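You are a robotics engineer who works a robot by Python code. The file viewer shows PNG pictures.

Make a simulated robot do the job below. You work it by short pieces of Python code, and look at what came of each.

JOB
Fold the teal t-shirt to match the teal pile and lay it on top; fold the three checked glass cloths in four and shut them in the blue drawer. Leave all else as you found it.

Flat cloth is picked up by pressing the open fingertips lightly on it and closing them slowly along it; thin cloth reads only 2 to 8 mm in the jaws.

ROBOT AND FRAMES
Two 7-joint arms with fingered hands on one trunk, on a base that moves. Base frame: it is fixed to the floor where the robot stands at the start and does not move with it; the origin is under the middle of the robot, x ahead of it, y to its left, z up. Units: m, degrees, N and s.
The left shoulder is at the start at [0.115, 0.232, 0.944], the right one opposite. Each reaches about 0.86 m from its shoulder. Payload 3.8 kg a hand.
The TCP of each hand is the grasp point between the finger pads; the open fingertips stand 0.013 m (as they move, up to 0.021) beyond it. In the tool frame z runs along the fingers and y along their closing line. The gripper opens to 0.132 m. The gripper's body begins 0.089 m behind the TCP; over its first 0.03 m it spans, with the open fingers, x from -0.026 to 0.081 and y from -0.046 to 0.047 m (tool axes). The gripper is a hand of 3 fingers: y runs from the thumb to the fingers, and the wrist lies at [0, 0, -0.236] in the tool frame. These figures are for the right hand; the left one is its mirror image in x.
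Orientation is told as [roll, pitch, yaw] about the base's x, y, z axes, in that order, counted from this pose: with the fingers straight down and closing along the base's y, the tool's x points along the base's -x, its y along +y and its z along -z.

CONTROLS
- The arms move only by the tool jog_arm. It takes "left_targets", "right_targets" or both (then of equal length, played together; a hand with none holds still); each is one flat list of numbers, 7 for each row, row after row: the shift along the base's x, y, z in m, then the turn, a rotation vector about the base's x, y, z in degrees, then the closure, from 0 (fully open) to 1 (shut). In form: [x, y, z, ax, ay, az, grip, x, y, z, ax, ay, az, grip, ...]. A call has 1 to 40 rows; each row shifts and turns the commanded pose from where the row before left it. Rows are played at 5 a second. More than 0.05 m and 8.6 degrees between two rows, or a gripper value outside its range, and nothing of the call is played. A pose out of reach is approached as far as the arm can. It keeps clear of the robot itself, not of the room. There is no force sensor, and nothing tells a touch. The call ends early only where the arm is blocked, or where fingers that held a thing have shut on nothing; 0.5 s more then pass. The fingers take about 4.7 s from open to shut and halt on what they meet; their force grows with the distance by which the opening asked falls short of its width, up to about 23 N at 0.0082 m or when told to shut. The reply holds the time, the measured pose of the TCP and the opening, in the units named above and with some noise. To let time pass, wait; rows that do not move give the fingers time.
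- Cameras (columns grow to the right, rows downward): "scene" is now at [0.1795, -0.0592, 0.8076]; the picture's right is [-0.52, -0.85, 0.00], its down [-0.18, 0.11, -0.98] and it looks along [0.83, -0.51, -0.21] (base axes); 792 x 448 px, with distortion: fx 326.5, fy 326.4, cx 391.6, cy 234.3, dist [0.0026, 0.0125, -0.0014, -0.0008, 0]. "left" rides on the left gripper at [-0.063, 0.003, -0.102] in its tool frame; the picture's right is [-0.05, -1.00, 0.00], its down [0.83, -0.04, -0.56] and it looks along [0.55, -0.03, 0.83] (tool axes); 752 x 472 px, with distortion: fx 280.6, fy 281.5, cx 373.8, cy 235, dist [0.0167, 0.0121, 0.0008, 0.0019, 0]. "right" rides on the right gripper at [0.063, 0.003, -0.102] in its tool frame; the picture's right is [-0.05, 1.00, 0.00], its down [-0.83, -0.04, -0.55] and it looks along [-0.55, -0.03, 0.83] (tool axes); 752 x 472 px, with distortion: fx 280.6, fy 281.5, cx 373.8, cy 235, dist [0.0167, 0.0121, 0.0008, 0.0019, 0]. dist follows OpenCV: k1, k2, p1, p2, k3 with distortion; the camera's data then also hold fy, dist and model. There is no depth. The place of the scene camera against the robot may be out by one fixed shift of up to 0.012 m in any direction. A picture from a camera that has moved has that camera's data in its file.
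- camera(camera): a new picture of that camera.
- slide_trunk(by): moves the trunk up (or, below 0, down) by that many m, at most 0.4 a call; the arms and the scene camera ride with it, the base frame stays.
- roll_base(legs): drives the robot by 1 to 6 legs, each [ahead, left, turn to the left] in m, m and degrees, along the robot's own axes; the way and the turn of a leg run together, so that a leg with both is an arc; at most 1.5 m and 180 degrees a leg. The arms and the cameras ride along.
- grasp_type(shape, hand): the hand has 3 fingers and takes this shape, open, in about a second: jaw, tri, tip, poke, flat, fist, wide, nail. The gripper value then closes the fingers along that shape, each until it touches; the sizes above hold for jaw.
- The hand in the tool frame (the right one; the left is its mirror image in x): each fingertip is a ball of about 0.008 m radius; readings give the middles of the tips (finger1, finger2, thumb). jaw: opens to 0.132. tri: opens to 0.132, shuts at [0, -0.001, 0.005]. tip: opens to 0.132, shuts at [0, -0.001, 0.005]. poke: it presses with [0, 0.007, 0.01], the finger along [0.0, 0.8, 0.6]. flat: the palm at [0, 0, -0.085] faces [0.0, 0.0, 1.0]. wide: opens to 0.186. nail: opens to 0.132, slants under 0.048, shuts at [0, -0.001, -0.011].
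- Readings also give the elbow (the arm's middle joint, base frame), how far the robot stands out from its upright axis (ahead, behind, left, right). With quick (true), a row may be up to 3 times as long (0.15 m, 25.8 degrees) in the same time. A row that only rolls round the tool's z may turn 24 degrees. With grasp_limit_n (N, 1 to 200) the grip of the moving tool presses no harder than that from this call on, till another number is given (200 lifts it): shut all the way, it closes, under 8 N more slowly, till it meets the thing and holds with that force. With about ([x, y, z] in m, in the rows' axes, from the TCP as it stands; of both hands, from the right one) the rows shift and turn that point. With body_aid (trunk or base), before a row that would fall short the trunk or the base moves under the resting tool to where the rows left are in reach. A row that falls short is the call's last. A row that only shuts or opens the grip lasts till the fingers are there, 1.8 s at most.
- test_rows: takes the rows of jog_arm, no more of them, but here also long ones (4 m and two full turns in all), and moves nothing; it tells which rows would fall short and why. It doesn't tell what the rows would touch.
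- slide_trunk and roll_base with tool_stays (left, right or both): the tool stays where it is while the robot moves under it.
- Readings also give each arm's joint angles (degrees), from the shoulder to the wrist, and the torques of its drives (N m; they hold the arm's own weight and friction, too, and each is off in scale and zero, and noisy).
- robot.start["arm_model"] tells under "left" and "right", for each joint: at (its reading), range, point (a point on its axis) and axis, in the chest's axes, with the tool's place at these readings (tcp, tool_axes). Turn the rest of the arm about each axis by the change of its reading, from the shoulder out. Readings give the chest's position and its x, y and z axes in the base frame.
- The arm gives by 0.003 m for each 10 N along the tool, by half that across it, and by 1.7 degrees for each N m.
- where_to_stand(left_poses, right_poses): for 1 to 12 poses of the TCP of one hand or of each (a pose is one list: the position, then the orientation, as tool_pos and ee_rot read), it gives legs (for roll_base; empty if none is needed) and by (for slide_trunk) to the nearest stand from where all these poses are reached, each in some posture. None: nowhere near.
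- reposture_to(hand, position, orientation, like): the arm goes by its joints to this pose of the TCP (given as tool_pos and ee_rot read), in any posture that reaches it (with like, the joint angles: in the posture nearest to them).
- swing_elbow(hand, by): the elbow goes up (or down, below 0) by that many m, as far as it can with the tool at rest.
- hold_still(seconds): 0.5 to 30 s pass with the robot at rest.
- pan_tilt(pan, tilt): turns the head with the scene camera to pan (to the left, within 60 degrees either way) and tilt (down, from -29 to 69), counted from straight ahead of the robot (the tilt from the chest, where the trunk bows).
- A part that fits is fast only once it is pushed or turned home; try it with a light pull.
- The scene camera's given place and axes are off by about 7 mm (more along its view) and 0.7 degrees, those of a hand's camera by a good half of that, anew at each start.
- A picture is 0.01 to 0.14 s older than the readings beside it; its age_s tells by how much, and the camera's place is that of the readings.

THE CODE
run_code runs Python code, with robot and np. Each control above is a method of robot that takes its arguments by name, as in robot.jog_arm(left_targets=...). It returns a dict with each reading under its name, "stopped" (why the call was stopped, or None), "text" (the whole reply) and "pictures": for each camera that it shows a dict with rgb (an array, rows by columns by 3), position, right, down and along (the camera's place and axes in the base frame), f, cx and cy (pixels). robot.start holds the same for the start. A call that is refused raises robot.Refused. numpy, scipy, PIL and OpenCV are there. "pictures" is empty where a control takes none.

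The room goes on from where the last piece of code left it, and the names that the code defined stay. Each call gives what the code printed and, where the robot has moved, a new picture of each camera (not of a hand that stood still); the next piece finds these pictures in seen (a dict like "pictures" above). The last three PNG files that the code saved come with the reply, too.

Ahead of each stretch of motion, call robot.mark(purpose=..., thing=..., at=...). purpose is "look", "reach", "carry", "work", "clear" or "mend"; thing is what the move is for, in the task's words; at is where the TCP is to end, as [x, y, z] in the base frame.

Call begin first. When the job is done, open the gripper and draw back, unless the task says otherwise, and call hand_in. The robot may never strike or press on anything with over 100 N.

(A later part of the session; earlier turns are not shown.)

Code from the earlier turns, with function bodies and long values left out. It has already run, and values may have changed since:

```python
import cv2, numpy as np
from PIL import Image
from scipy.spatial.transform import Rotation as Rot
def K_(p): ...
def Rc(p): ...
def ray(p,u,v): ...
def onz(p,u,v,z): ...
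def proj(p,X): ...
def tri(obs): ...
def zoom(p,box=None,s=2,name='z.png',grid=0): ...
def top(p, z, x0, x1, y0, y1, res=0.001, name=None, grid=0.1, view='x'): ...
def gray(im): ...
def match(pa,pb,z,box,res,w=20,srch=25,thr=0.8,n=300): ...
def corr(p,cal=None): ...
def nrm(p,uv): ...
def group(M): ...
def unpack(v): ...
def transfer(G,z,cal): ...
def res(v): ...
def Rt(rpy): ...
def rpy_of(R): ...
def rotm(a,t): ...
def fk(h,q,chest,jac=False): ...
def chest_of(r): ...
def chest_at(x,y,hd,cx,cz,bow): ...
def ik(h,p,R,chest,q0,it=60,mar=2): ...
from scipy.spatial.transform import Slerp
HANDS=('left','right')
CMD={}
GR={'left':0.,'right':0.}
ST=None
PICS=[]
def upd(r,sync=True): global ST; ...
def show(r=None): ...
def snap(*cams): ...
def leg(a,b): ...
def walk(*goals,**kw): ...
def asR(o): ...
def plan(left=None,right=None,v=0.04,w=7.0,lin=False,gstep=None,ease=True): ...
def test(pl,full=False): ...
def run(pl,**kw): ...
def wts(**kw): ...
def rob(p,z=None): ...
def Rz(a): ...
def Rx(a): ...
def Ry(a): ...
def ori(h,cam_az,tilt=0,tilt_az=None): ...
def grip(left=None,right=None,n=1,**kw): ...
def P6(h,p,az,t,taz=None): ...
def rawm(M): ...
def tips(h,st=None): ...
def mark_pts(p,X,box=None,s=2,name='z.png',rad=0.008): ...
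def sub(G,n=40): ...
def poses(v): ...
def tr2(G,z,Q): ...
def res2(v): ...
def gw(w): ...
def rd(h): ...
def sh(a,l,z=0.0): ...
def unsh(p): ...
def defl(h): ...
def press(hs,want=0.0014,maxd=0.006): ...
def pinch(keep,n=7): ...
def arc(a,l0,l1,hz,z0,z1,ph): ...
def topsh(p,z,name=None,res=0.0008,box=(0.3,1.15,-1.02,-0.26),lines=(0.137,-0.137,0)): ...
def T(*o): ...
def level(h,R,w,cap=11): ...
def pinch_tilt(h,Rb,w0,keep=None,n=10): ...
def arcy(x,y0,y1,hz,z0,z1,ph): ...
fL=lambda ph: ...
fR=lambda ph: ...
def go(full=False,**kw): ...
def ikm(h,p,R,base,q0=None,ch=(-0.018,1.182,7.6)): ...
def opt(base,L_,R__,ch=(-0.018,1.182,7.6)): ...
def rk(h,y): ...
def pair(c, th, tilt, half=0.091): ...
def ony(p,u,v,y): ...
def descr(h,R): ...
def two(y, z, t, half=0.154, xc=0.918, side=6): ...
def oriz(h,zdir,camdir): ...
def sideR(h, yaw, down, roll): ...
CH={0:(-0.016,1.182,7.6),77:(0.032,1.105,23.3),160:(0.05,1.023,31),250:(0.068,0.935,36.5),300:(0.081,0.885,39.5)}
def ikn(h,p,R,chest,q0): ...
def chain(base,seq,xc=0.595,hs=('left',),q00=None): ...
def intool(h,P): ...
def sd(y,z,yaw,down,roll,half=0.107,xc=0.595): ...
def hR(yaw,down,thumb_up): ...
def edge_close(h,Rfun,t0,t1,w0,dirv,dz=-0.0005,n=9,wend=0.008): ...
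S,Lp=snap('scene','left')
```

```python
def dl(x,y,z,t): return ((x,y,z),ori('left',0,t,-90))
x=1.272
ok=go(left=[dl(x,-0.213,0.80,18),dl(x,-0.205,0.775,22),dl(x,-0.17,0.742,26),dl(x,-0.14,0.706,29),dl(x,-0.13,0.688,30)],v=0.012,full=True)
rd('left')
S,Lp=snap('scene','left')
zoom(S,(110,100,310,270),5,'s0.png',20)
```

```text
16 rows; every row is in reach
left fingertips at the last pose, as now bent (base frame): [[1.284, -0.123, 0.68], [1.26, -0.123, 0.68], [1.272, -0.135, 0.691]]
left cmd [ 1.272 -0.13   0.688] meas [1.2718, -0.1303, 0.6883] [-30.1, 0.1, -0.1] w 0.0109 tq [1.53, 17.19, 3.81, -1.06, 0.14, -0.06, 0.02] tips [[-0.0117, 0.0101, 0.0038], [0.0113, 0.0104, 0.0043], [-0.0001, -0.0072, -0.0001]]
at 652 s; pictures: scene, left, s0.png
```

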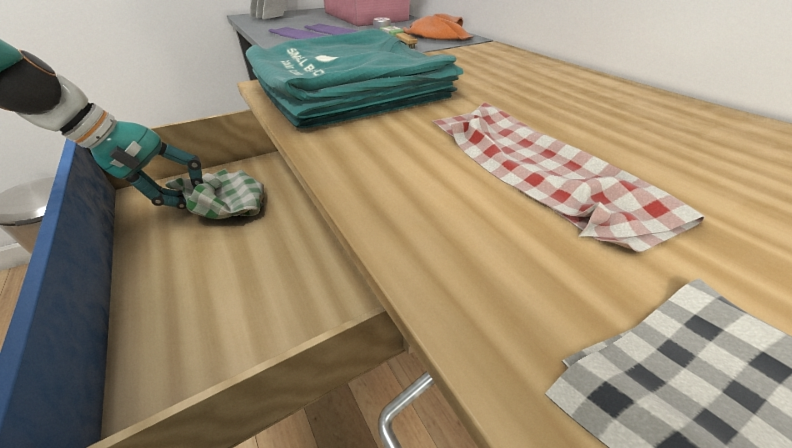

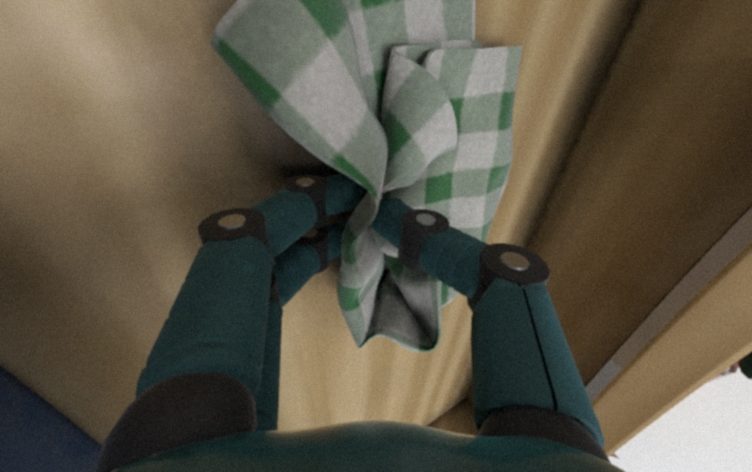

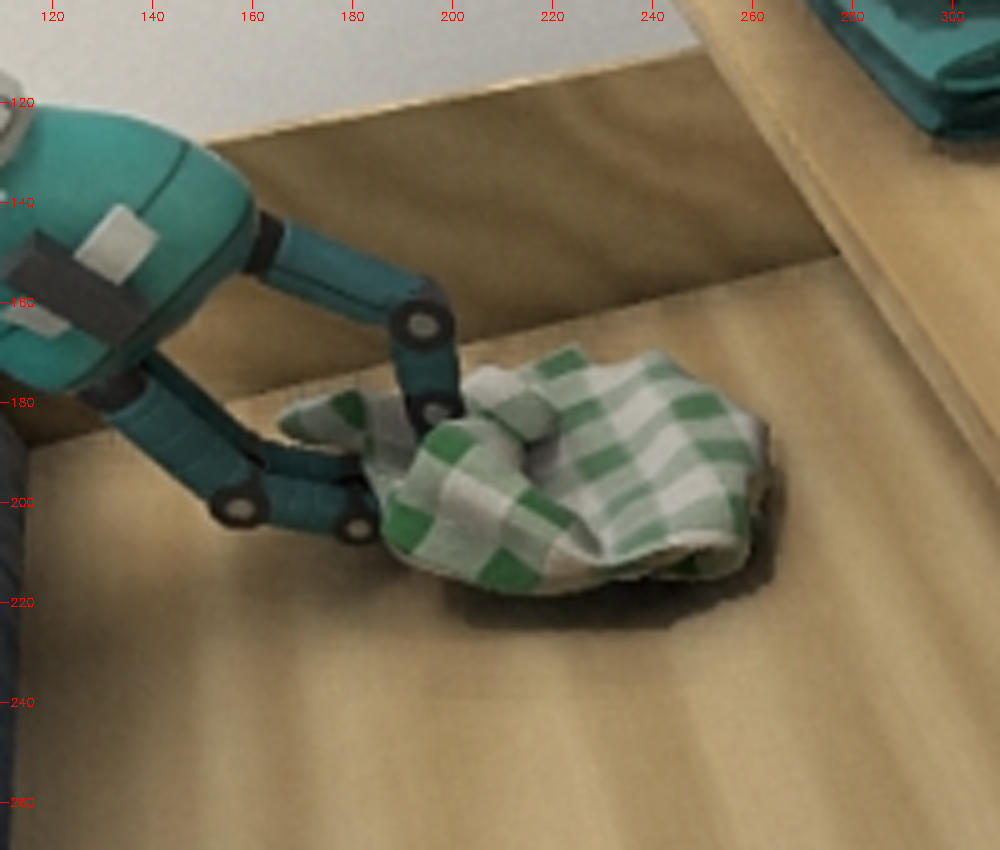

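```python
robot.mark(purpose='clear',thing='green checked glass cloth',at=[1.22,-0.14,0.86])
p,R=CMD['left'];g=gw(0.04)
p1=p-R[:,1]*0.009+[0,0,0.002]
ok=go(left=[(p1,R,g),(p1+[0,0.028,0.008],ori('left',0,20,-90),g),(p1+[-0.005,0.03,0.08],ori('left',0,12,-90),g),((1.20,-0.15,0.86),ori('left',-25,0),g)],v=[0.005,0.01,0.025,0.035],gstep=0.06,full=True)
S,Lp=snap('scene','left')
zoom(S,(150,140,300,260),7,'s0.png',10)
top(Lp,0.672,1.12,1.42,-0.30,-0.04,0.0004,'t.png',0.05,'y')
```

```text
16 rows; every row is in reach
left fingertips at the last pose, as now bent (base frame): [[1.215, -0.146, 0.856], [1.193, -0.136, 0.856], [1.197, -0.156, 0.86]]
at 655 s; pictures: scene, left, s0.png, t.png
```

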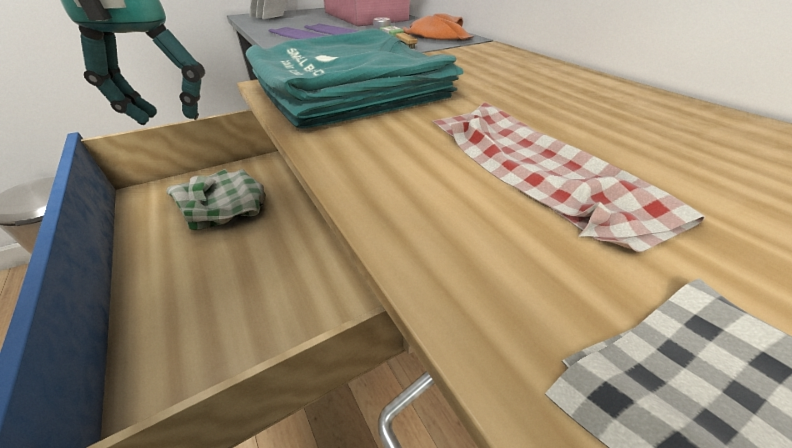

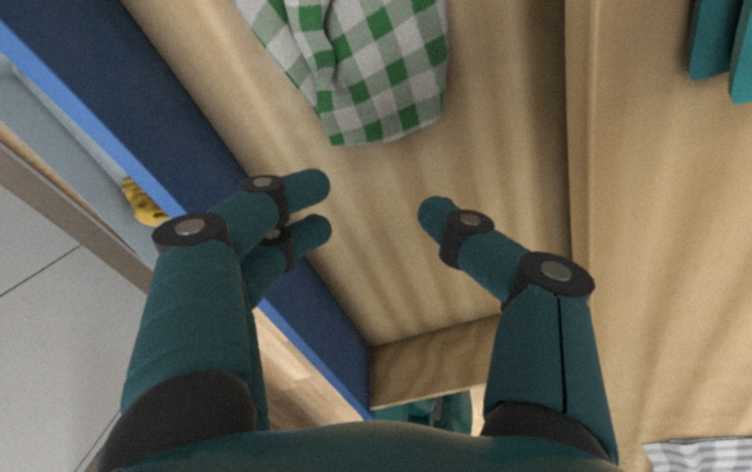

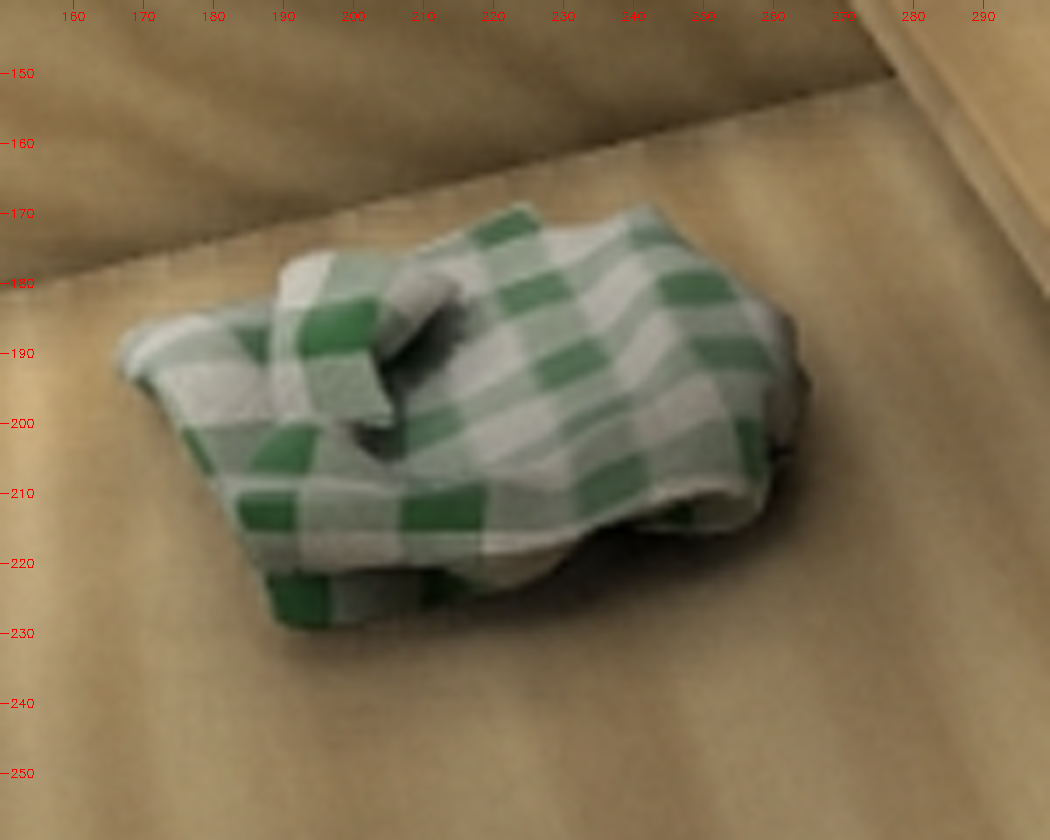

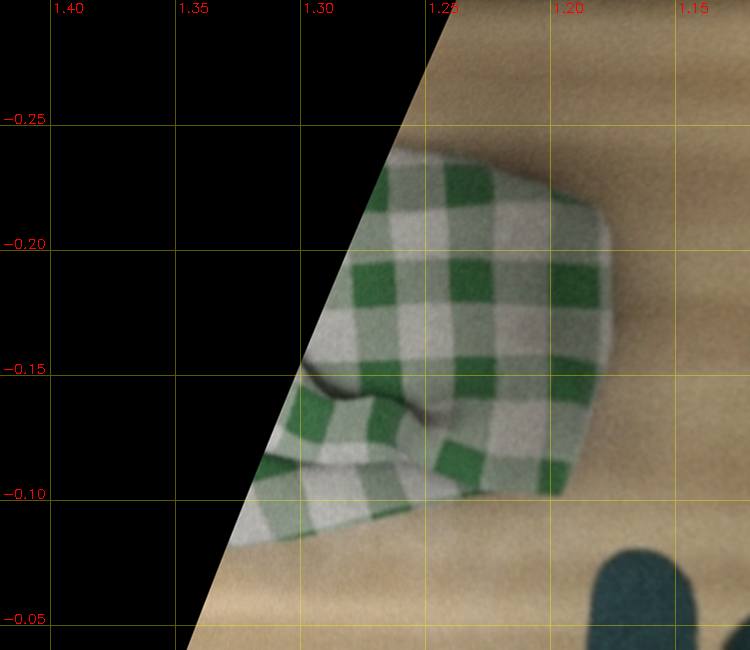

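```python
G2S,G2L=S,Lp
robot.mark(purpose='mend',thing='green checked glass cloth',at=[1.27,-0.14,0.72])
ok=go(left=[((1.255,-0.15,0.775),ori('left',0,0),gw(0.05))],v=0.03)
S,Lp=snap('scene','left')
zoom(Lp,(220,0,560,300),3.4,'l.png',20)
top(Lp,0.675,1.14,1.42,-0.28,-0.04,0.0003,'t.png',0.02,'y')
```

```text
at 657 s; pictures: scene, left, l.png, t.png
```

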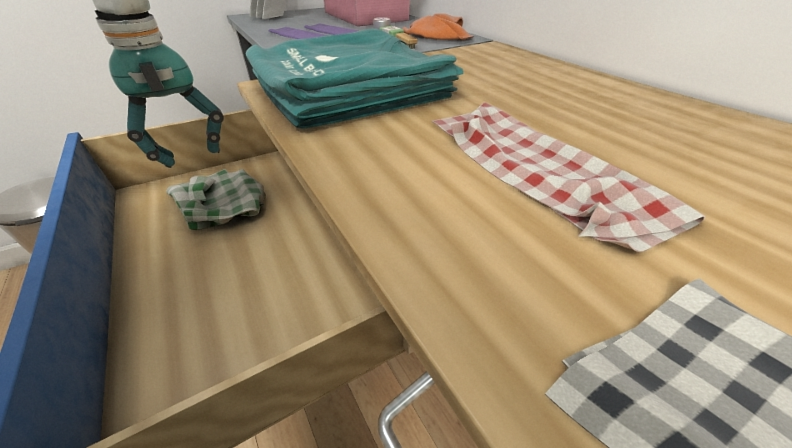

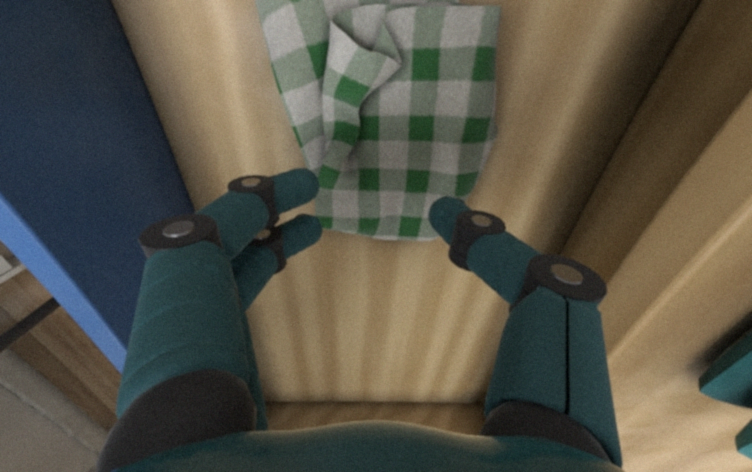

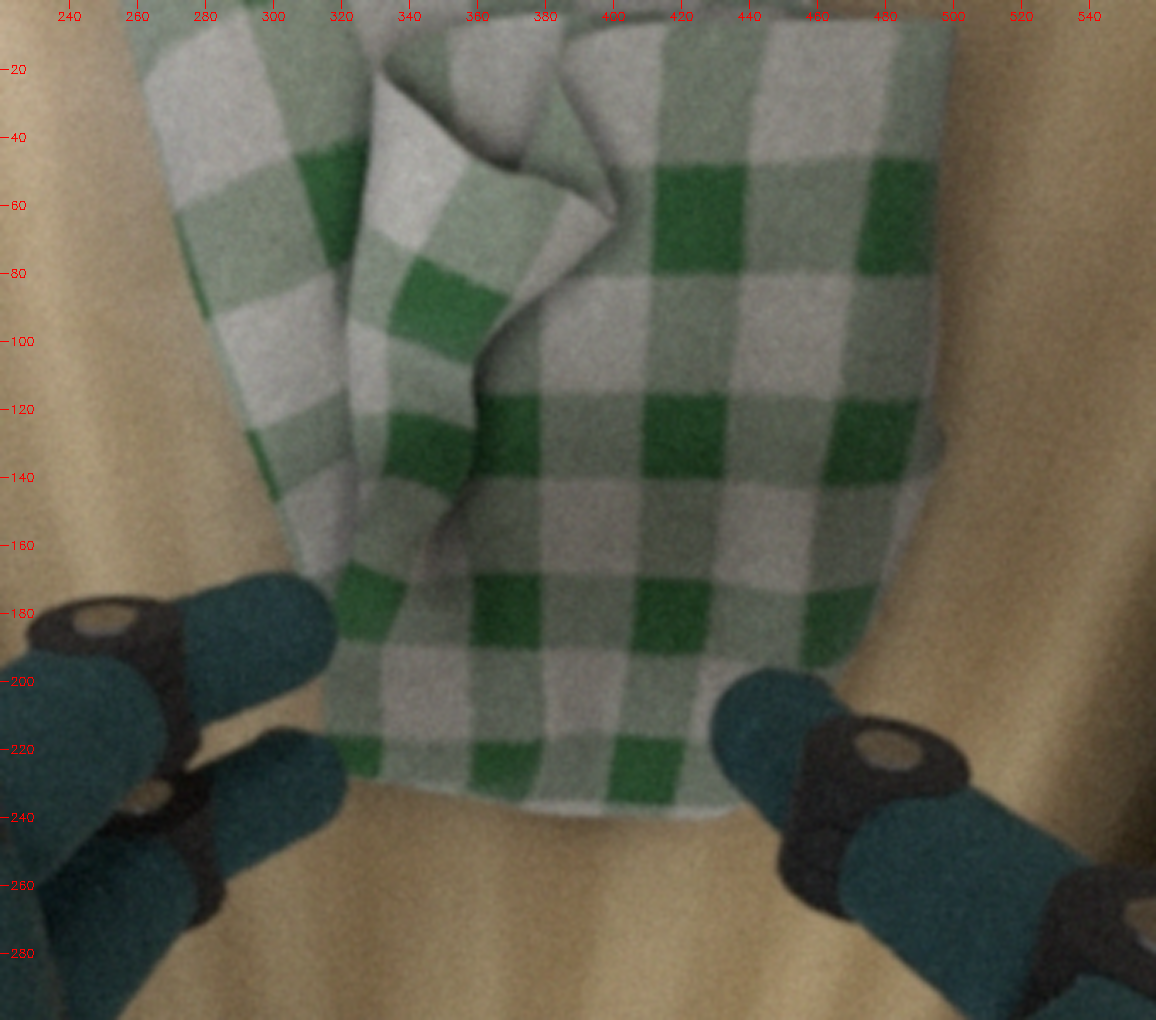

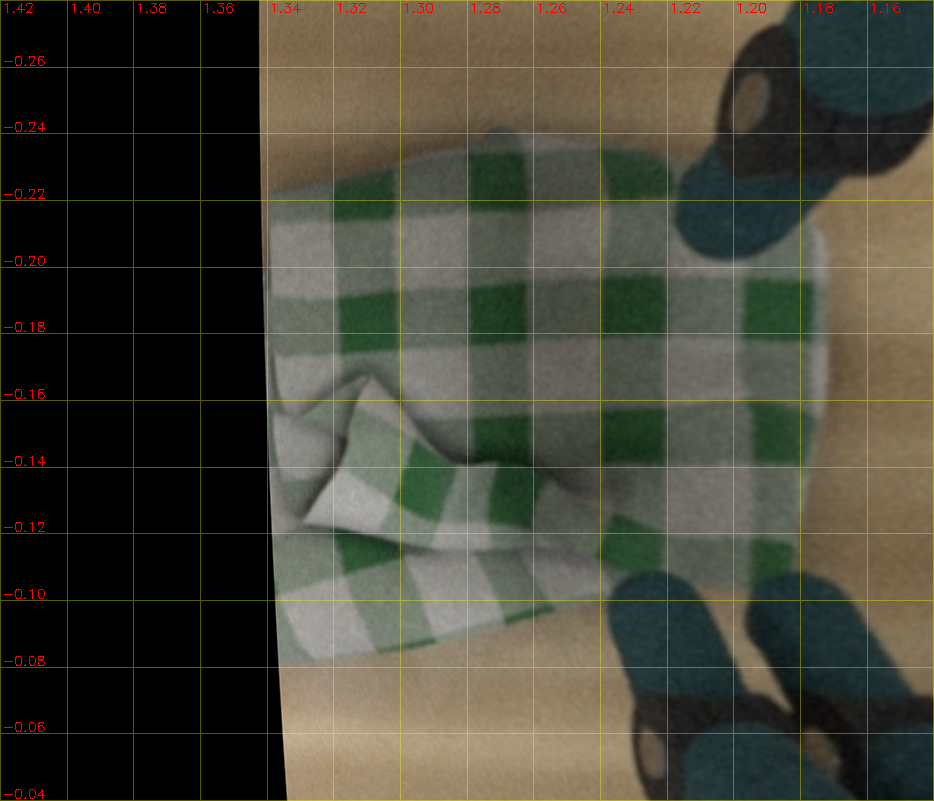

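```python
zoom(G2L,(220,0,470,160),4.5,'l0.png',20);zoom(S,(150,140,300,260),7,'s0.png',10)
T((Lp,352,92),(S,198,186))
T((Lp,400,66),(S,214,181))
T((Lp,425,64),(S,226,181))
T((Lp,421,128),(S,231,191))
T((Lp,477,128),(S,254,190))
print(tips('left'))
```

```text
[ 1.2934 -0.1357  0.6836] sh [0.9291 0.3265] [[-1.5, 0.1], [0.6, -0.2]]
[ 1.3083 -0.1647  0.6775] sh [0.9439 0.2974] [[-3.5, 0.2], [1.2, -0.5]]
[ 1.3097 -0.1831  0.6702] sh [0.9451 0.279 ] [[-1.2, 0.1], [0.4, -0.2]]
[ 1.2697 -0.1856  0.6701] sh [0.9051 0.2766] [[-1.6, 0.1], [0.6, -0.3]]
[ 1.2687 -0.2276  0.6607] sh [0.9039 0.2346] [[-5.3, 0.2], [1.6, -1.2]]
[[ 1.2669 -0.1168  0.7699]
 [ 1.2428 -0.1165  0.7701]
 [ 1.2542 -0.1839  0.7716]]
at 657 s; pictures: l0.png, s0.png
```

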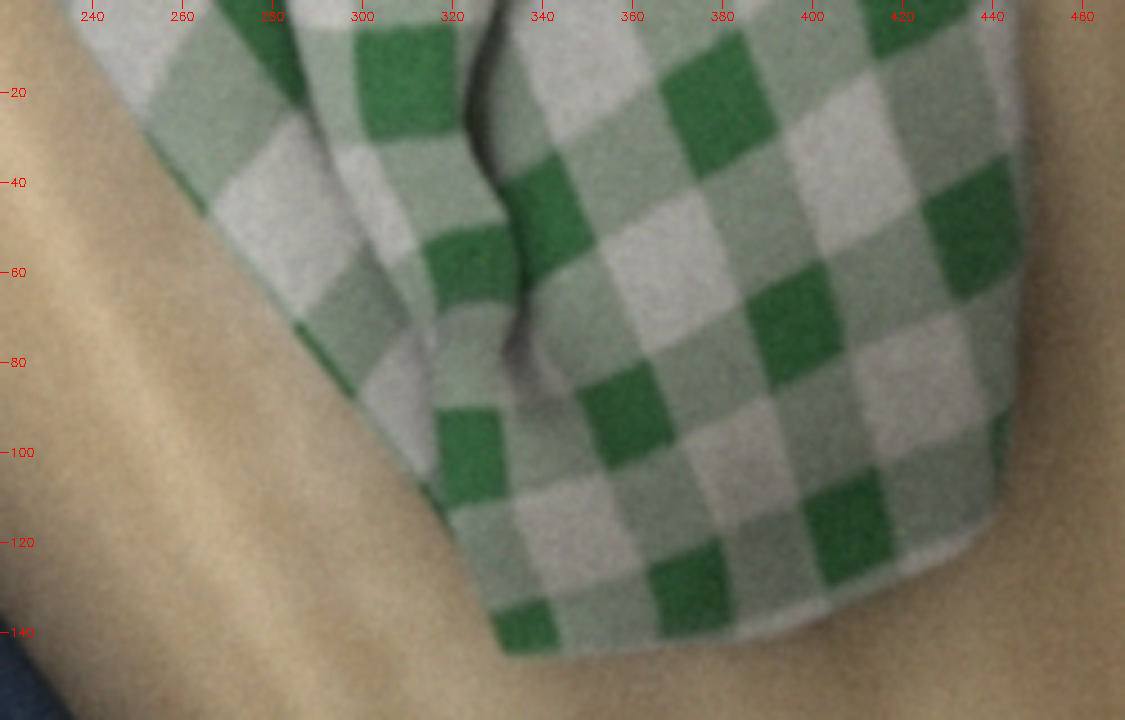

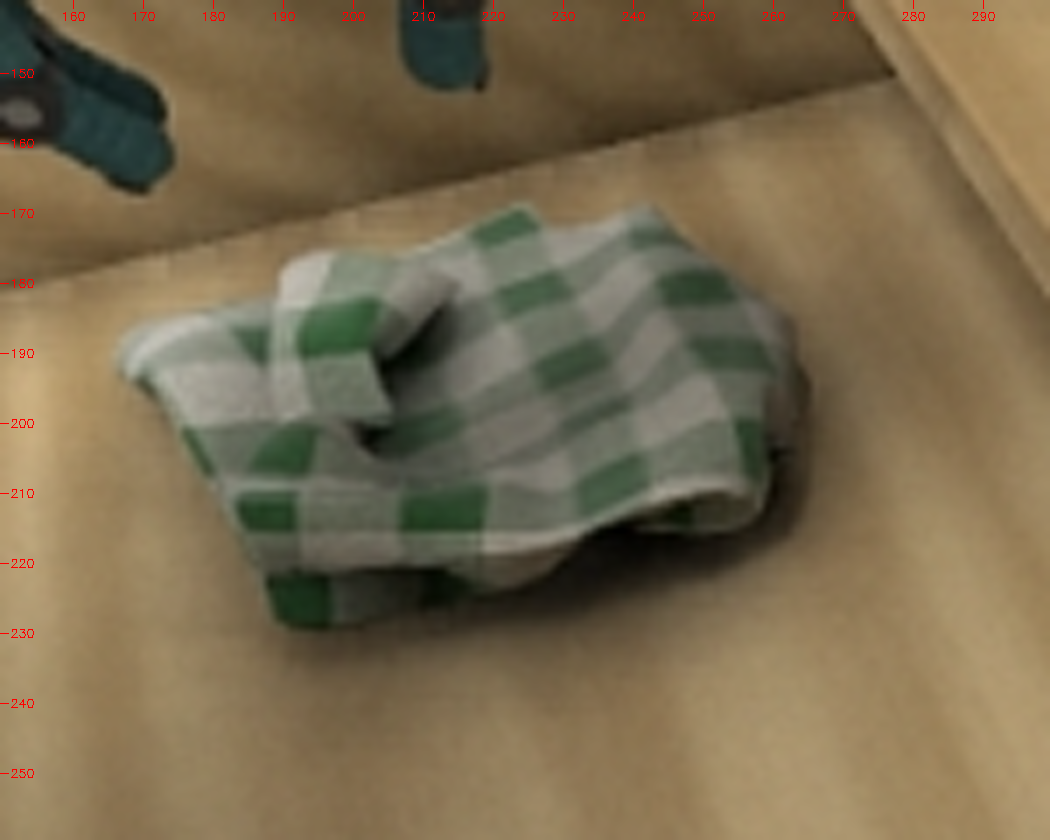

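```python
Rs=Ry(-6)@ori('left',0,15,90)
print(Rs[:,2])
off=Rs@np.array([0,-0.033,0.004])
W=[(np.array(t)-off,Rs) for t in [(1.303,-0.188,0.715),(1.305,-0.186,0.686),(1.307,-0.14,0.685),(1.309,-0.092,0.684),(1.30,-0.085,0.73)]]
W.append(((1.255,-0.13,0.79),ori('left',0,3,90)))
print('cam corner',W[3][0]+Rs@[-0.081,0,-0.089],'finger knuckle',W[3][0]+Rs@[0,0.07,-0.05],W[4][0]+Rs@[0,0.07,-0.05])
```

```text
[ 0.101   0.2588 -0.9606]
cam corner [ 1.3793 -0.0842  0.7903] finger knuckle [ 1.3008 -0.0065  0.7624] [1.2918 0.0005 0.8084]
at 657 s; pictures: none, as the robot has not moved
```

```python
Rs=Ry(-5)@ori('left',0,4,90);g=gw(0.012)
off=Rs@np.array([0,0.014,0.005])
W=[(np.array(t)-off,Rs,g) for t in [(1.30,-0.186,0.72),(1.303,-0.184,0.6865),(1.305,-0.14,0.6855),(1.307,-0.085,0.6845),(1.298,-0.08,0.73)]]
W.append(((1.255,-0.13,0.79),ori('left',0,0),g))
ok=go(left=W,v=[0.025,0.012,0.01,0.01,0.02,0.03],gstep=0.06,lin=True,full=True)
S,Lp=snap('scene','left')
zoom(S,(140,140,290,260),7,'s0.png',10)
top(Lp,0.675,1.14,1.42,-0.28,-0.02,0.0004,'t.png',0.02,'y')
```

```text
24 rows; every row is in reach
left fingertips at the last pose, as now bent (base frame): [[1.267, -0.097, 0.785], [1.243, -0.096, 0.785], [1.255, -0.163, 0.787]]
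at 662 s; pictures: scene, left, s0.png, t.png
```

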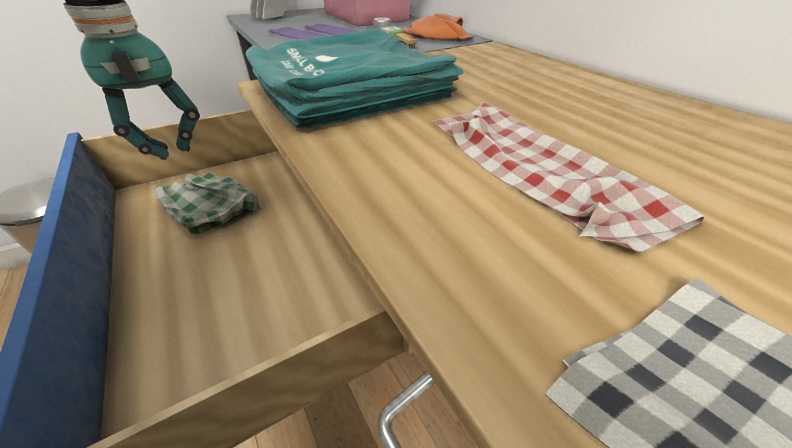

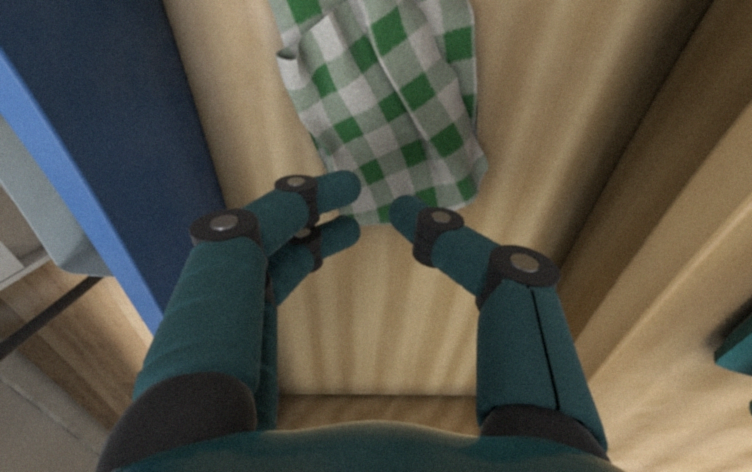

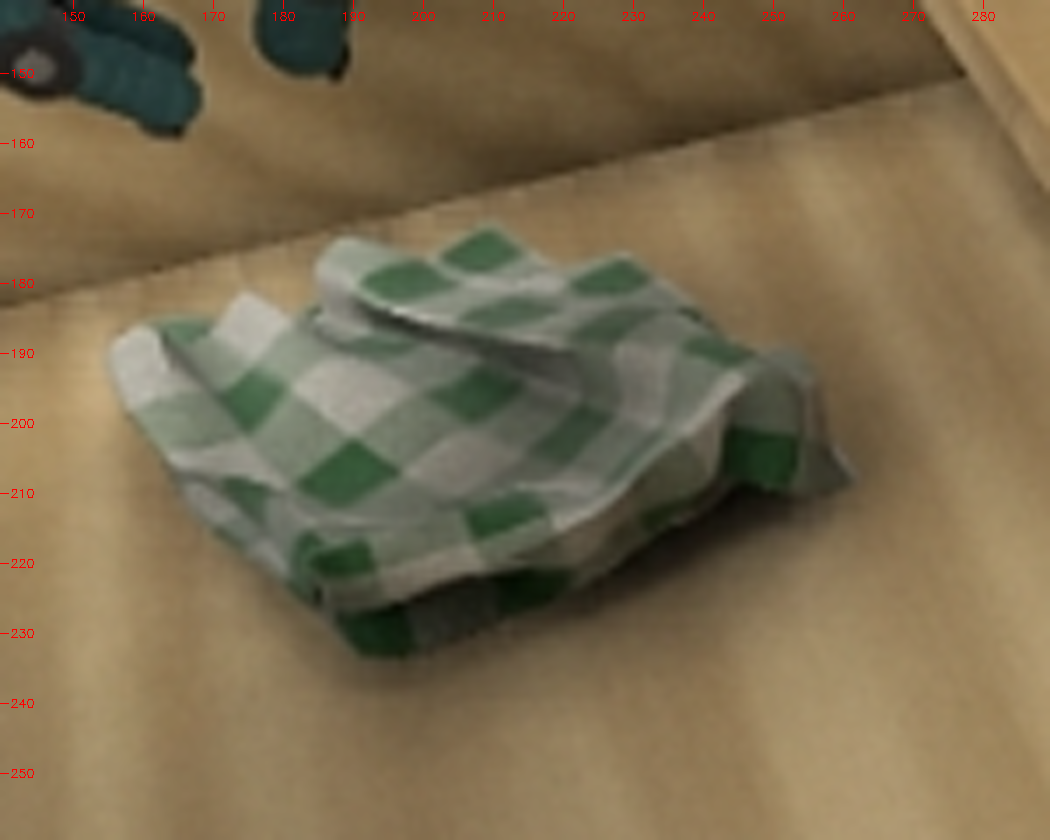

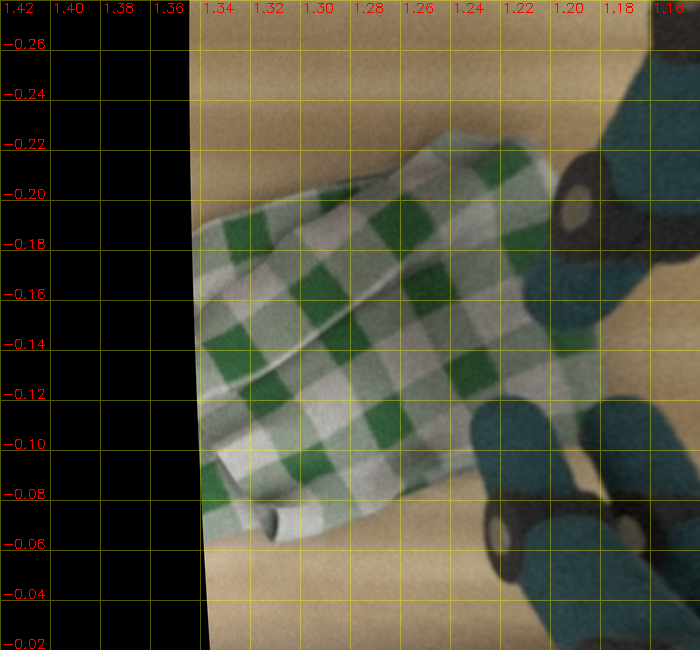

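```python
lp=[corr(p) for p in PICS if p['cam']=='left'][-8:]
for i,p in enumerate(lp): print(i,np.round(p['position'],3),p['st']['clock'])
p=[q for q in lp if 651<q['st']['clock']<653][0]
zoom(p,None,1.5,'l0.png',50)
for uv in [(680,5),(600,150),(520,300),(480,400)]: print(uv,onz(p,*uv,0.661))
p=[q for q in lp if 641<q['st']['clock']<643][0]
for uv in [(745,230),(610,330)]: print(uv,onz(p,*uv,0.661))
```

```text
0 [ 1.307 -0.198  0.807] 640.1
1 [ 1.307 -0.202  0.788] 642.1
2 [ 1.307 -0.194  0.787] 644.8
3 [ 1.338 -0.168  0.936] 647.7
4 [ 1.337 -0.073  0.784] 651.6
5 [ 1.26  -0.176  0.972] 655.4
6 [ 1.321 -0.148  0.887] 656.8
7 [ 1.319 -0.128  0.902] 662.0
(680, 5) [ 1.3624 -0.3986  0.661 ]
(600, 150) [ 1.2602 -0.3966  0.661 ]
(520, 300) [ 1.0632 -0.3829  0.661 ]
(480, 400) [ 0.7739 -0.4096  0.661 ]
(745, 230) [ 1.2392 -0.3648  0.661 ]
(610, 330) [ 1.1628 -0.3454  0.661 ]
at 662 s; pictures: l0.png
```

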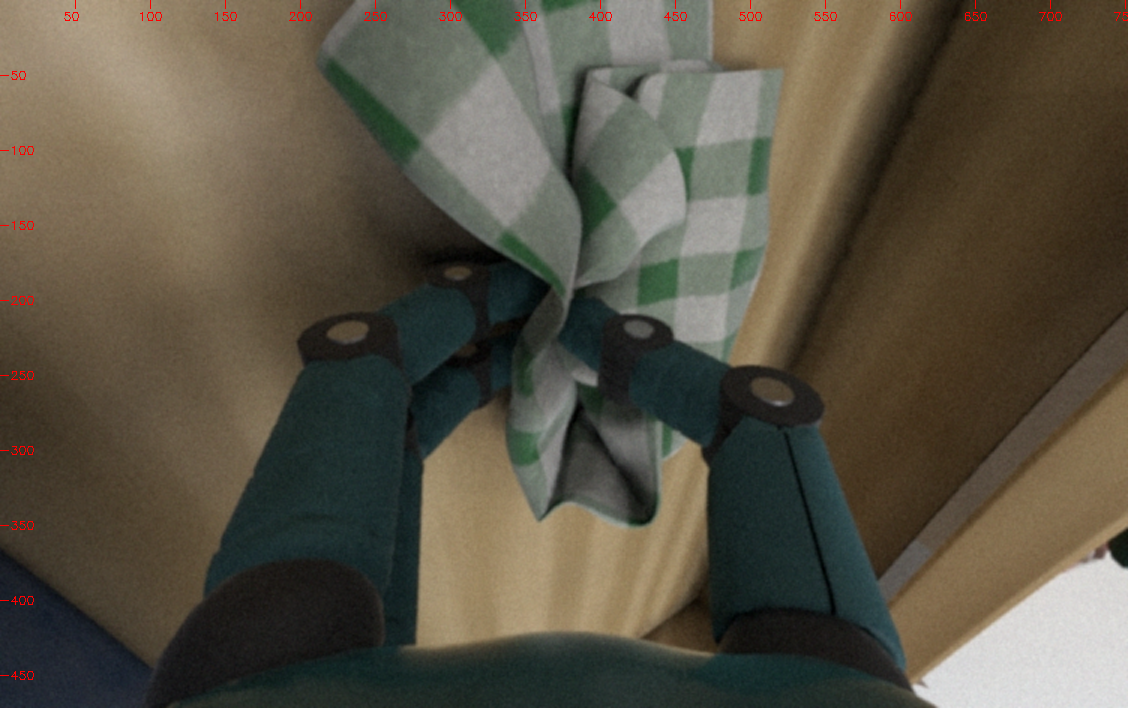

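```python
p=[q for q in lp if 651<q['st']['clock']<653][0]
for uv in [(640,2),(585,125),(530,240)]: print(uv,onz(p,*uv,0.661))
def duo(c,az,half,side,lean=0):
    """both hands on a line through c; az: direction from the right hand to the left one; cameras outward; thumbs toward az-90; lean: fingers point toward az-90"""
    d=Rz(az)@np.array([1,0,0.]);Ln=Rz(az-90)@Ry(-lean)@Rz(-(az-90))
    return (np.array(c)+d*half,Ln@ori('left',az,side,az+180)),(np.array(c)-d*half,Ln@ori('right',az+180,side,az))
def segd(a,b,c):
    t=np.clip((c-a)@(b-a)/((b-a)@(b-a)),0,1);return np.linalg.norm(a+t*(b-a)-c)
def study(base,poses,ck=0,q0=None):
    ch=chest_at(*base,*CH[ck]);head=ch[0]+ch[1]@np.array([0.17,0,-0.11])
    Q={h:np.array(q0[h] if q0 else [60,50,-60,90,-90,70,20],float) for h in HANDS}
    for nm,pp in poses:
        s=nm
        for h,(p,R) in zip(('left','right'),pp):
            q,e,m,pts=ikn(h,p,R,ch,Q[h]);Q[h]=q
            s+=' | %s e%.3f m%.0f %s head %.2f elb z %.2f'%(h[0],e,m,np.round(q).astype(int).tolist(),min(segd(pts[3],pts[5],head),segd(pts[5],np.array(p),head)),pts[3][2])
        print('  ',s)
for base in [(0.35,0.02,-55),(0.42,0.01,-62),(0.48,0.0,-70)]:
    print(base);study(base,[('pick',duo((0.567,-0.435,0.812),90,0.0625,8)),('up',duo((0.567,-0.435,0.95),90,0.0625,8)),('turn',duo(np.r_[np.array(base[:2])+0.52*np.array([np.cos(np.radians(base[2])),np.sin(np.radians(base[2]))]),0.96],base[2]+45,0.0625,8))])
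for base in [(0.62,0.14,-45),(0.62,0.12,-38),(0.60,0.10,-35)]:
  for ck in (0,77):
    print(base,ck);study(base,[('start',duo((1.03,-0.225,0.80),0,0.0625,8,25)),('end',duo((1.03,-0.125,0.69),0,0.0625,8,28))],ck)
```

```text
(640, 2) [ 1.3615 -0.3428  0.661 ]
(585, 125) [ 1.287  -0.3481  0.661 ]
(530, 240) [ 1.1735 -0.342   0.661 ]
(0.35, 0.02, -55)
   pick | l e0.000 m32 [72, 20, -69, 85, -119, 83, 132] head 0.26 elb z 1.06 | r e0.000 m33 [77, 30, -69, 55, -95, 82, -17] head 0.36 elb z 1.10
   up | l e0.000 m30 [92, 28, -72, 92, -98, 85, 137] head 0.30 elb z 1.18 | r e0.000 m30 [95, 40, -82, 64, -75, 85, -13] head 0.41 elb z 1.21
   turn | l e0.000 m30 [99, 28, -83, 51, -73, 85, -3] head 0.37 elb z 1.22 | r e0.000 m46 [111, 44, -101, 96, -76, 61, 115] head 0.33 elb z 1.30
(0.42, 0.01, -62)
   pick | l e0.000 m27 [70, 20, -69, 93, -122, 87, 145] head 0.23 elb z 1.05 | r e0.000 m32 [75, 33, -70, 66, -96, 83, -16] head 0.36 elb z 1.10
   up | l e0.000 m20 [92, 28, -72, 100, -100, 87, 152] head 0.26 elb z 1.18 | r e0.000 m30 [94, 42, -81, 74, -76, 85, -12] head 0.40 elb z 1.21
   turn | l e0.000 m30 [99, 28, -83, 51, -73, 85, -3] head 0.37 elb z 1.22 | r e0.000 m36 [118, 42, -111, 96, -69, 54, 113] head 0.33 elb z 1.33
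(0.48, 0.0, -70)
   pick | l e0.000 m18 [64, 18, -65, 99, -129, 95, 154] head 0.20 elb z 1.02 | r e0.000 m32 [76, 33, -72, 70, -95, 83, -19] head 0.35 elb z 1.10
   up | l e0.000 m6 [91, 28, -71, 106, -101, 90, 166] head 0.23 elb z 1.18 | r e0.000 m30 [95, 41, -81, 78, -76, 85, -15] head 0.38 elb z 1.22
   turn | l e0.000 m30 [99, 28, -83, 51, -73, 85, -3] head 0.37 elb z 1.22 | r e0.000 m33 [120, 41, -114, 96, -66, 52, 111] head 0.33 elb z 1.34
(0.62, 0.14, -45) 0
   start | l e0.000 m58 [68, 35, -63, 65, -98, 57, -10] head 0.38 elb z 1.07 | r e0.000 m30 [78, 20, -83, 83, -132, 85, 127] head 0.25 elb z 1.09
   end | l e0.000 m62 [51, 43, -64, 74, -102, 43, -15] head 0.40 elb z 1.02 | r e0.000 m23 [75, 0, -98, 66, -135, 78, 140] head 0.19 elb z 1.04
(0.62, 0.14, -45) 77
   start | l e0.000 m47 [80, 49, -53, 89, -103, 68, 5] head 0.42 elb z 1.00 | r e0.000 m30 [112, 31, -93, 101, -115, 85, 142] head 0.28 elb z 1.11
   end | l e0.000 m44 [61, 59, -54, 100, -110, 51, 2] head 0.41 elb z 0.96 | r e0.000 m22 [97, 11, -95, 90, -130, 92, 150] head 0.20 elb z 1.00
(0.62, 0.12, -38) 0
   start | l e0.000 m51 [70, 28, -64, 60, -97, 58, -15] head 0.35 elb z 1.07 | r e0.000 m30 [81, 27, -88, 91, -128, 85, 138] head 0.26 elb z 1.11
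   end | l e0.000 m60 [54, 37, -65, 69, -100, 45, -21] head 0.38 elb z 1.01 | r e0.000 m26 [72, 6, -96, 73, -137, 83, 146] head 0.20 elb z 1.03
(0.62, 0.12, -38) 77
   start | l e0.000 m45 [83, 41, -53, 85, -105, 70, 1] head 0.39 elb z 0.99 | r e0.000 m23 [110, 37, -93, 109, -115, 89, 149] head 0.27 elb z 1.11
   end | l e0.000 m48 [63, 51, -54, 96, -110, 56, -4] head 0.39 elb z 0.95 | r e0.000 m16 [94, 16, -92, 95, -131, 97, 156] head 0.20 elb z 0.99
(0.6, 0.1, -35) 0
   start | l e0.000 m49 [71, 26, -63, 55, -95, 59, -21] head 0.34 elb z 1.07 | r e0.000 m30 [82, 25, -89, 89, -126, 85, 140] head 0.26 elb z 1.11
   end | l e0.000 m58 [55, 35, -63, 64, -97, 47, -29] head 0.38 elb z 1.01 | r e0.000 m26 [72, 3, -94, 68, -136, 84, 146] head 0.20 elb z 1.03
(0.6, 0.1, -35) 77
   start | l e0.000 m44 [83, 40, -53, 82, -103, 71, -4] head 0.39 elb z 0.99 | r e0.000 m20 [110, 36, -93, 107, -114, 90, 152] head 0.27 elb z 1.11
   end | l e0.000 m52 [64, 50, -53, 92, -107, 57, -10] head 0.40 elb z 0.94 | r e0.000 m15 [94, 14, -92, 92, -130, 97, 157] head 0.21 elb z 0.99
at 662 s; pictures: none, as the robot has not moved
```

```python
def via(base_to,wp):
    """the pose that rides to wp when the base goes to base_to"""
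    a=np.array(ST['robot x, y, heading'],float);Rr=Rz(a[2]-base_to[2])
    return (Rr@(np.array(wp[0])-[base_to[0],base_to[1],0])+[a[0],a[1],0],Rr@wp[1])+tuple(wp[2:])
PB=(0.35,0.02,-55)
robot.mark(purpose='reach',thing='grey checked glass cloth',at=[0.567,-0.372,0.811])
g=gw(0.052)
Lw,Rw=duo((0.567,-0.435,0.905),90,0.068,10)
Lv,Rv_=via(PB,Lw+(g,)),via(PB,Rw+(g,))
print(Lv[0],Rv_[0])
pl=plan(left=[((1.20,-0.17,0.92),ori('left',5,0),g),((0.92,-0.36,0.96),ori('left',35,4,215),g),Lv],right=[(),((0.42,-0.56,0.95),Slerp([0,1],Rot.from_matrix([CMD['right'][1],Rv_[1]]))(0.5).as_matrix(),g),Rv_],v=0.045)
r=test(pl,True)
```

```text
[ 0.6272 -0.4792  0.905 ] [ 0.5783 -0.6061  0.905 ]
21 rows; every row is in reach
left fingertips at the last pose, as now bent (base frame): [[0.618, -0.463, 0.898], [0.609, -0.485, 0.903], [0.641, -0.484, 0.902]]
right fingertips at the last pose, as now bent (base frame): [[0.548, -0.605, 0.898], [0.557, -0.583, 0.901], [0.606, -0.615, 0.901]]
at 662 s; pictures: scene
```

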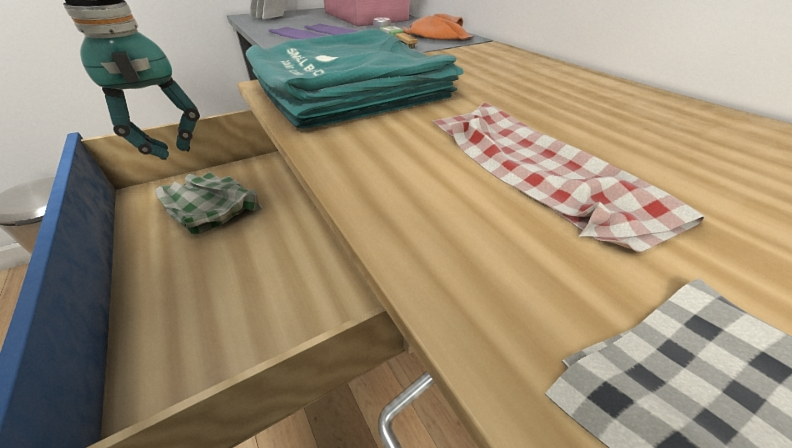

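```python
run(pl)
walk(PB)
upd(robot.pan_tilt(pan=-5,tilt=34))
show()
S,Lp,Rp=snap('scene','left','right')
a=top(Lp,0.806,0.40,0.74,-0.58,-0.29,0.0006,None,0.05,'y');b=top(Rp,0.806,0.40,0.74,-0.58,-0.29,0.0006,None,0.05,'y');c=top(S,0.806,0.40,0.74,-0.58,-0.29,0.0006,None,0.05,'y')
Image.fromarray(np.hstack([a,b,c])).save('t.png')
```

```text
left [0.5649, -0.368, 0.9055] [-0.3, 9.8, 89.6] w 0.0515 q [74.5, 21.5, -56.8, 94.5, -118.1, 97.0, 133.5] elb [0.7509, -0.1032, 1.078]
right [0.5641, -0.504, 0.905] [-0.1, -10.0, 89.9] w 0.0513 q [80.5, 33.9, -58.4, 59.7, -95.0, 95.0, -15.0] elb [0.2851, -0.4361, 1.1321]
t 670.2 base [0.3492, 0.019, -55.0] out [0.65, 0.28, 0.32, 0.39] chest [0.3419, 0.0314, 1.1806] bow 8.1 trunk [-0.478, 0.004]
at 670 s; pictures: scene, right, left, t.png
```

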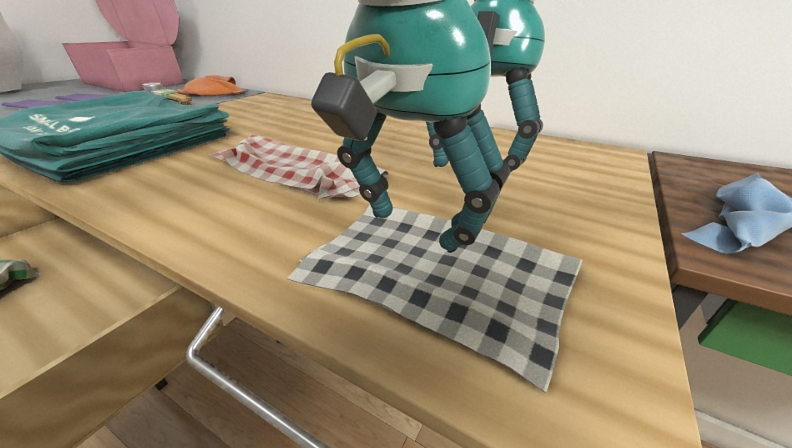

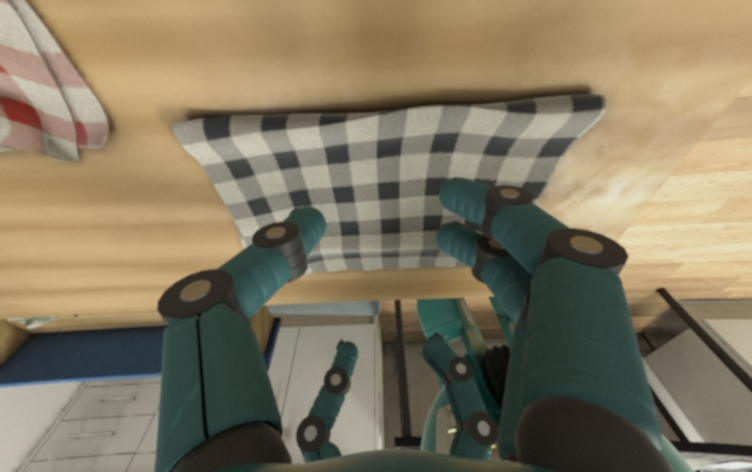

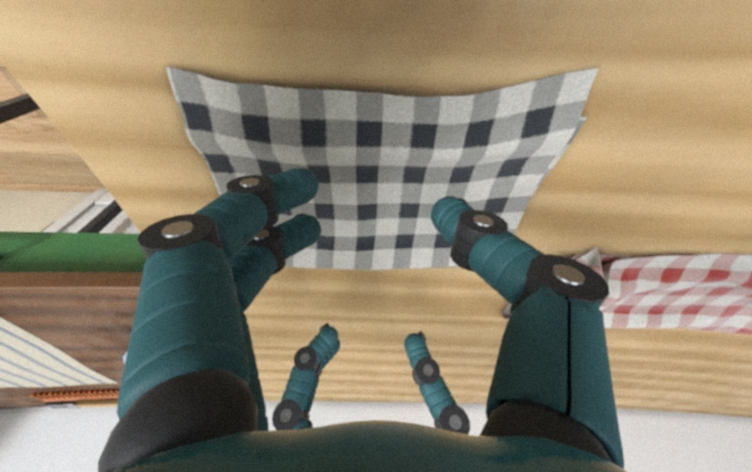

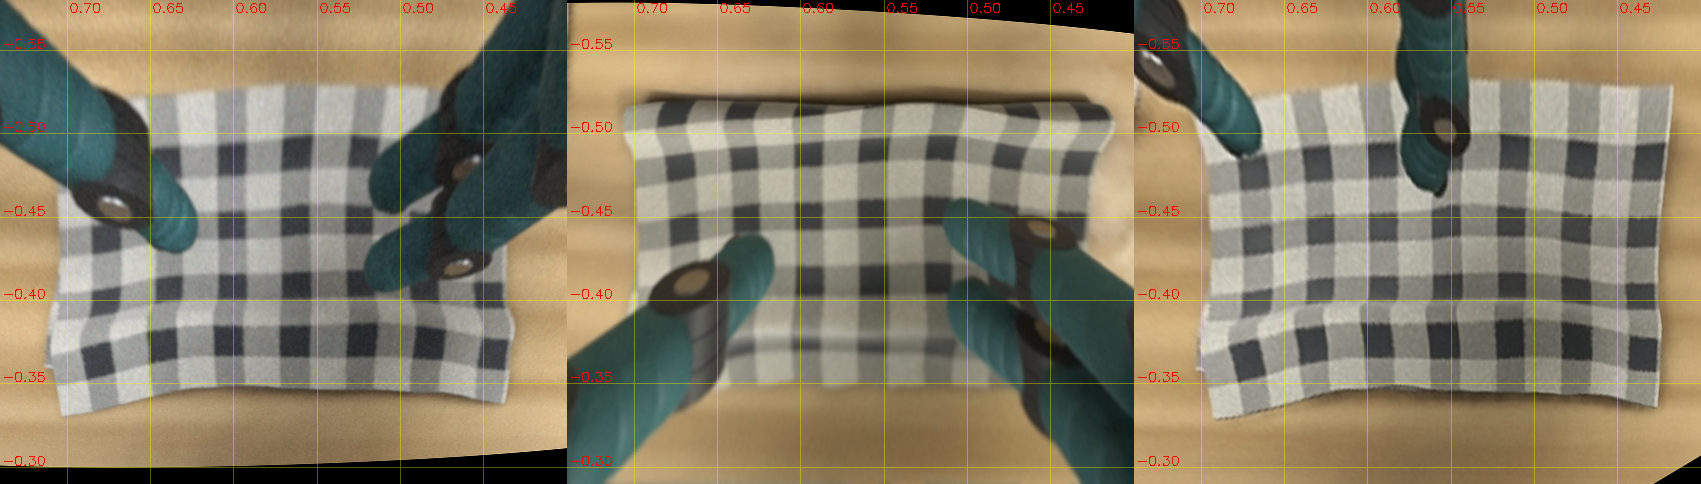

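```python
Lw,Rw=duo((0.567,-0.433,0.9),90,0.058,8)
RLp,hl=level('left',Lw[1],0.052);RRp,hr=level('right',Rw[1],0.052);print(hl,hr)
pL=np.array([0.570,-0.375,0.8005+hl-0.002]);pR=np.array([0.564,-0.492,0.8005+hr-0.002])
ok=go(left=[(pL+[0,0,0.015],RLp),(pL,RLp)],right=[(pR+[0,0,0.015],RRp),(pR,RRp)],v=[0.025,0.007],full=True)
if ok:
    press(['left','right'],want=0.003,maxd=0.004)
    grip(left=gw(0.026),right=gw(0.026),n=5);rd('left');rd('right')
S,Lp,Rp=snap('scene','left','right')
zoom(S,(250,130,620,420),3,'s0.png')
```

```text
0.013292157603490843 0.013292157603490843
7 rows; every row is in reach
left fingertips at the last pose, as now bent (base frame): [[0.537, -0.364, 0.806], [0.536, -0.388, 0.81], [0.605, -0.376, 0.807]]
right fingertips at the last pose, as now bent (base frame): [[0.53, -0.504, 0.807], [0.53, -0.48, 0.81], [0.599, -0.492, 0.807]]
defl {'left': (np.float64(0.8118), np.float64(0.0021)), 'right': (np.float64(0.8118), np.float64(0.0031))}
defl {'left': (np.float64(0.8103), np.float64(0.0036)), 'right': (np.float64(0.8118), np.float64(0.0034))}
left cmd [ 0.57   -0.375   0.8103] meas [0.5699, -0.375, 0.8123] [2.3, 7.9, 90.3] w 0.017 tq [10.43, 2.3, 5.46, 1.44, 0.03, -0.05, 0.04] tips [[-0.0122, 0.0106, 0.0026], [0.0118, 0.0128, 0.0042], [-0.0001, -0.0124, 0.002]]
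right cmd [ 0.564  -0.492   0.8118] meas [0.5648, -0.4925, 0.8133] [2.2, -7.9, 89.5] w 0.0179 tq [19.77, 3.93, 3.9, 1.83, -0.09, 0.22, 0.09] tips [[0.0113, 0.0128, 0.0029], [-0.0115, 0.0143, 0.0036], [0.0, -0.0126, 0.0021]]
at 676 s; pictures: scene, right, left, s0.png
```

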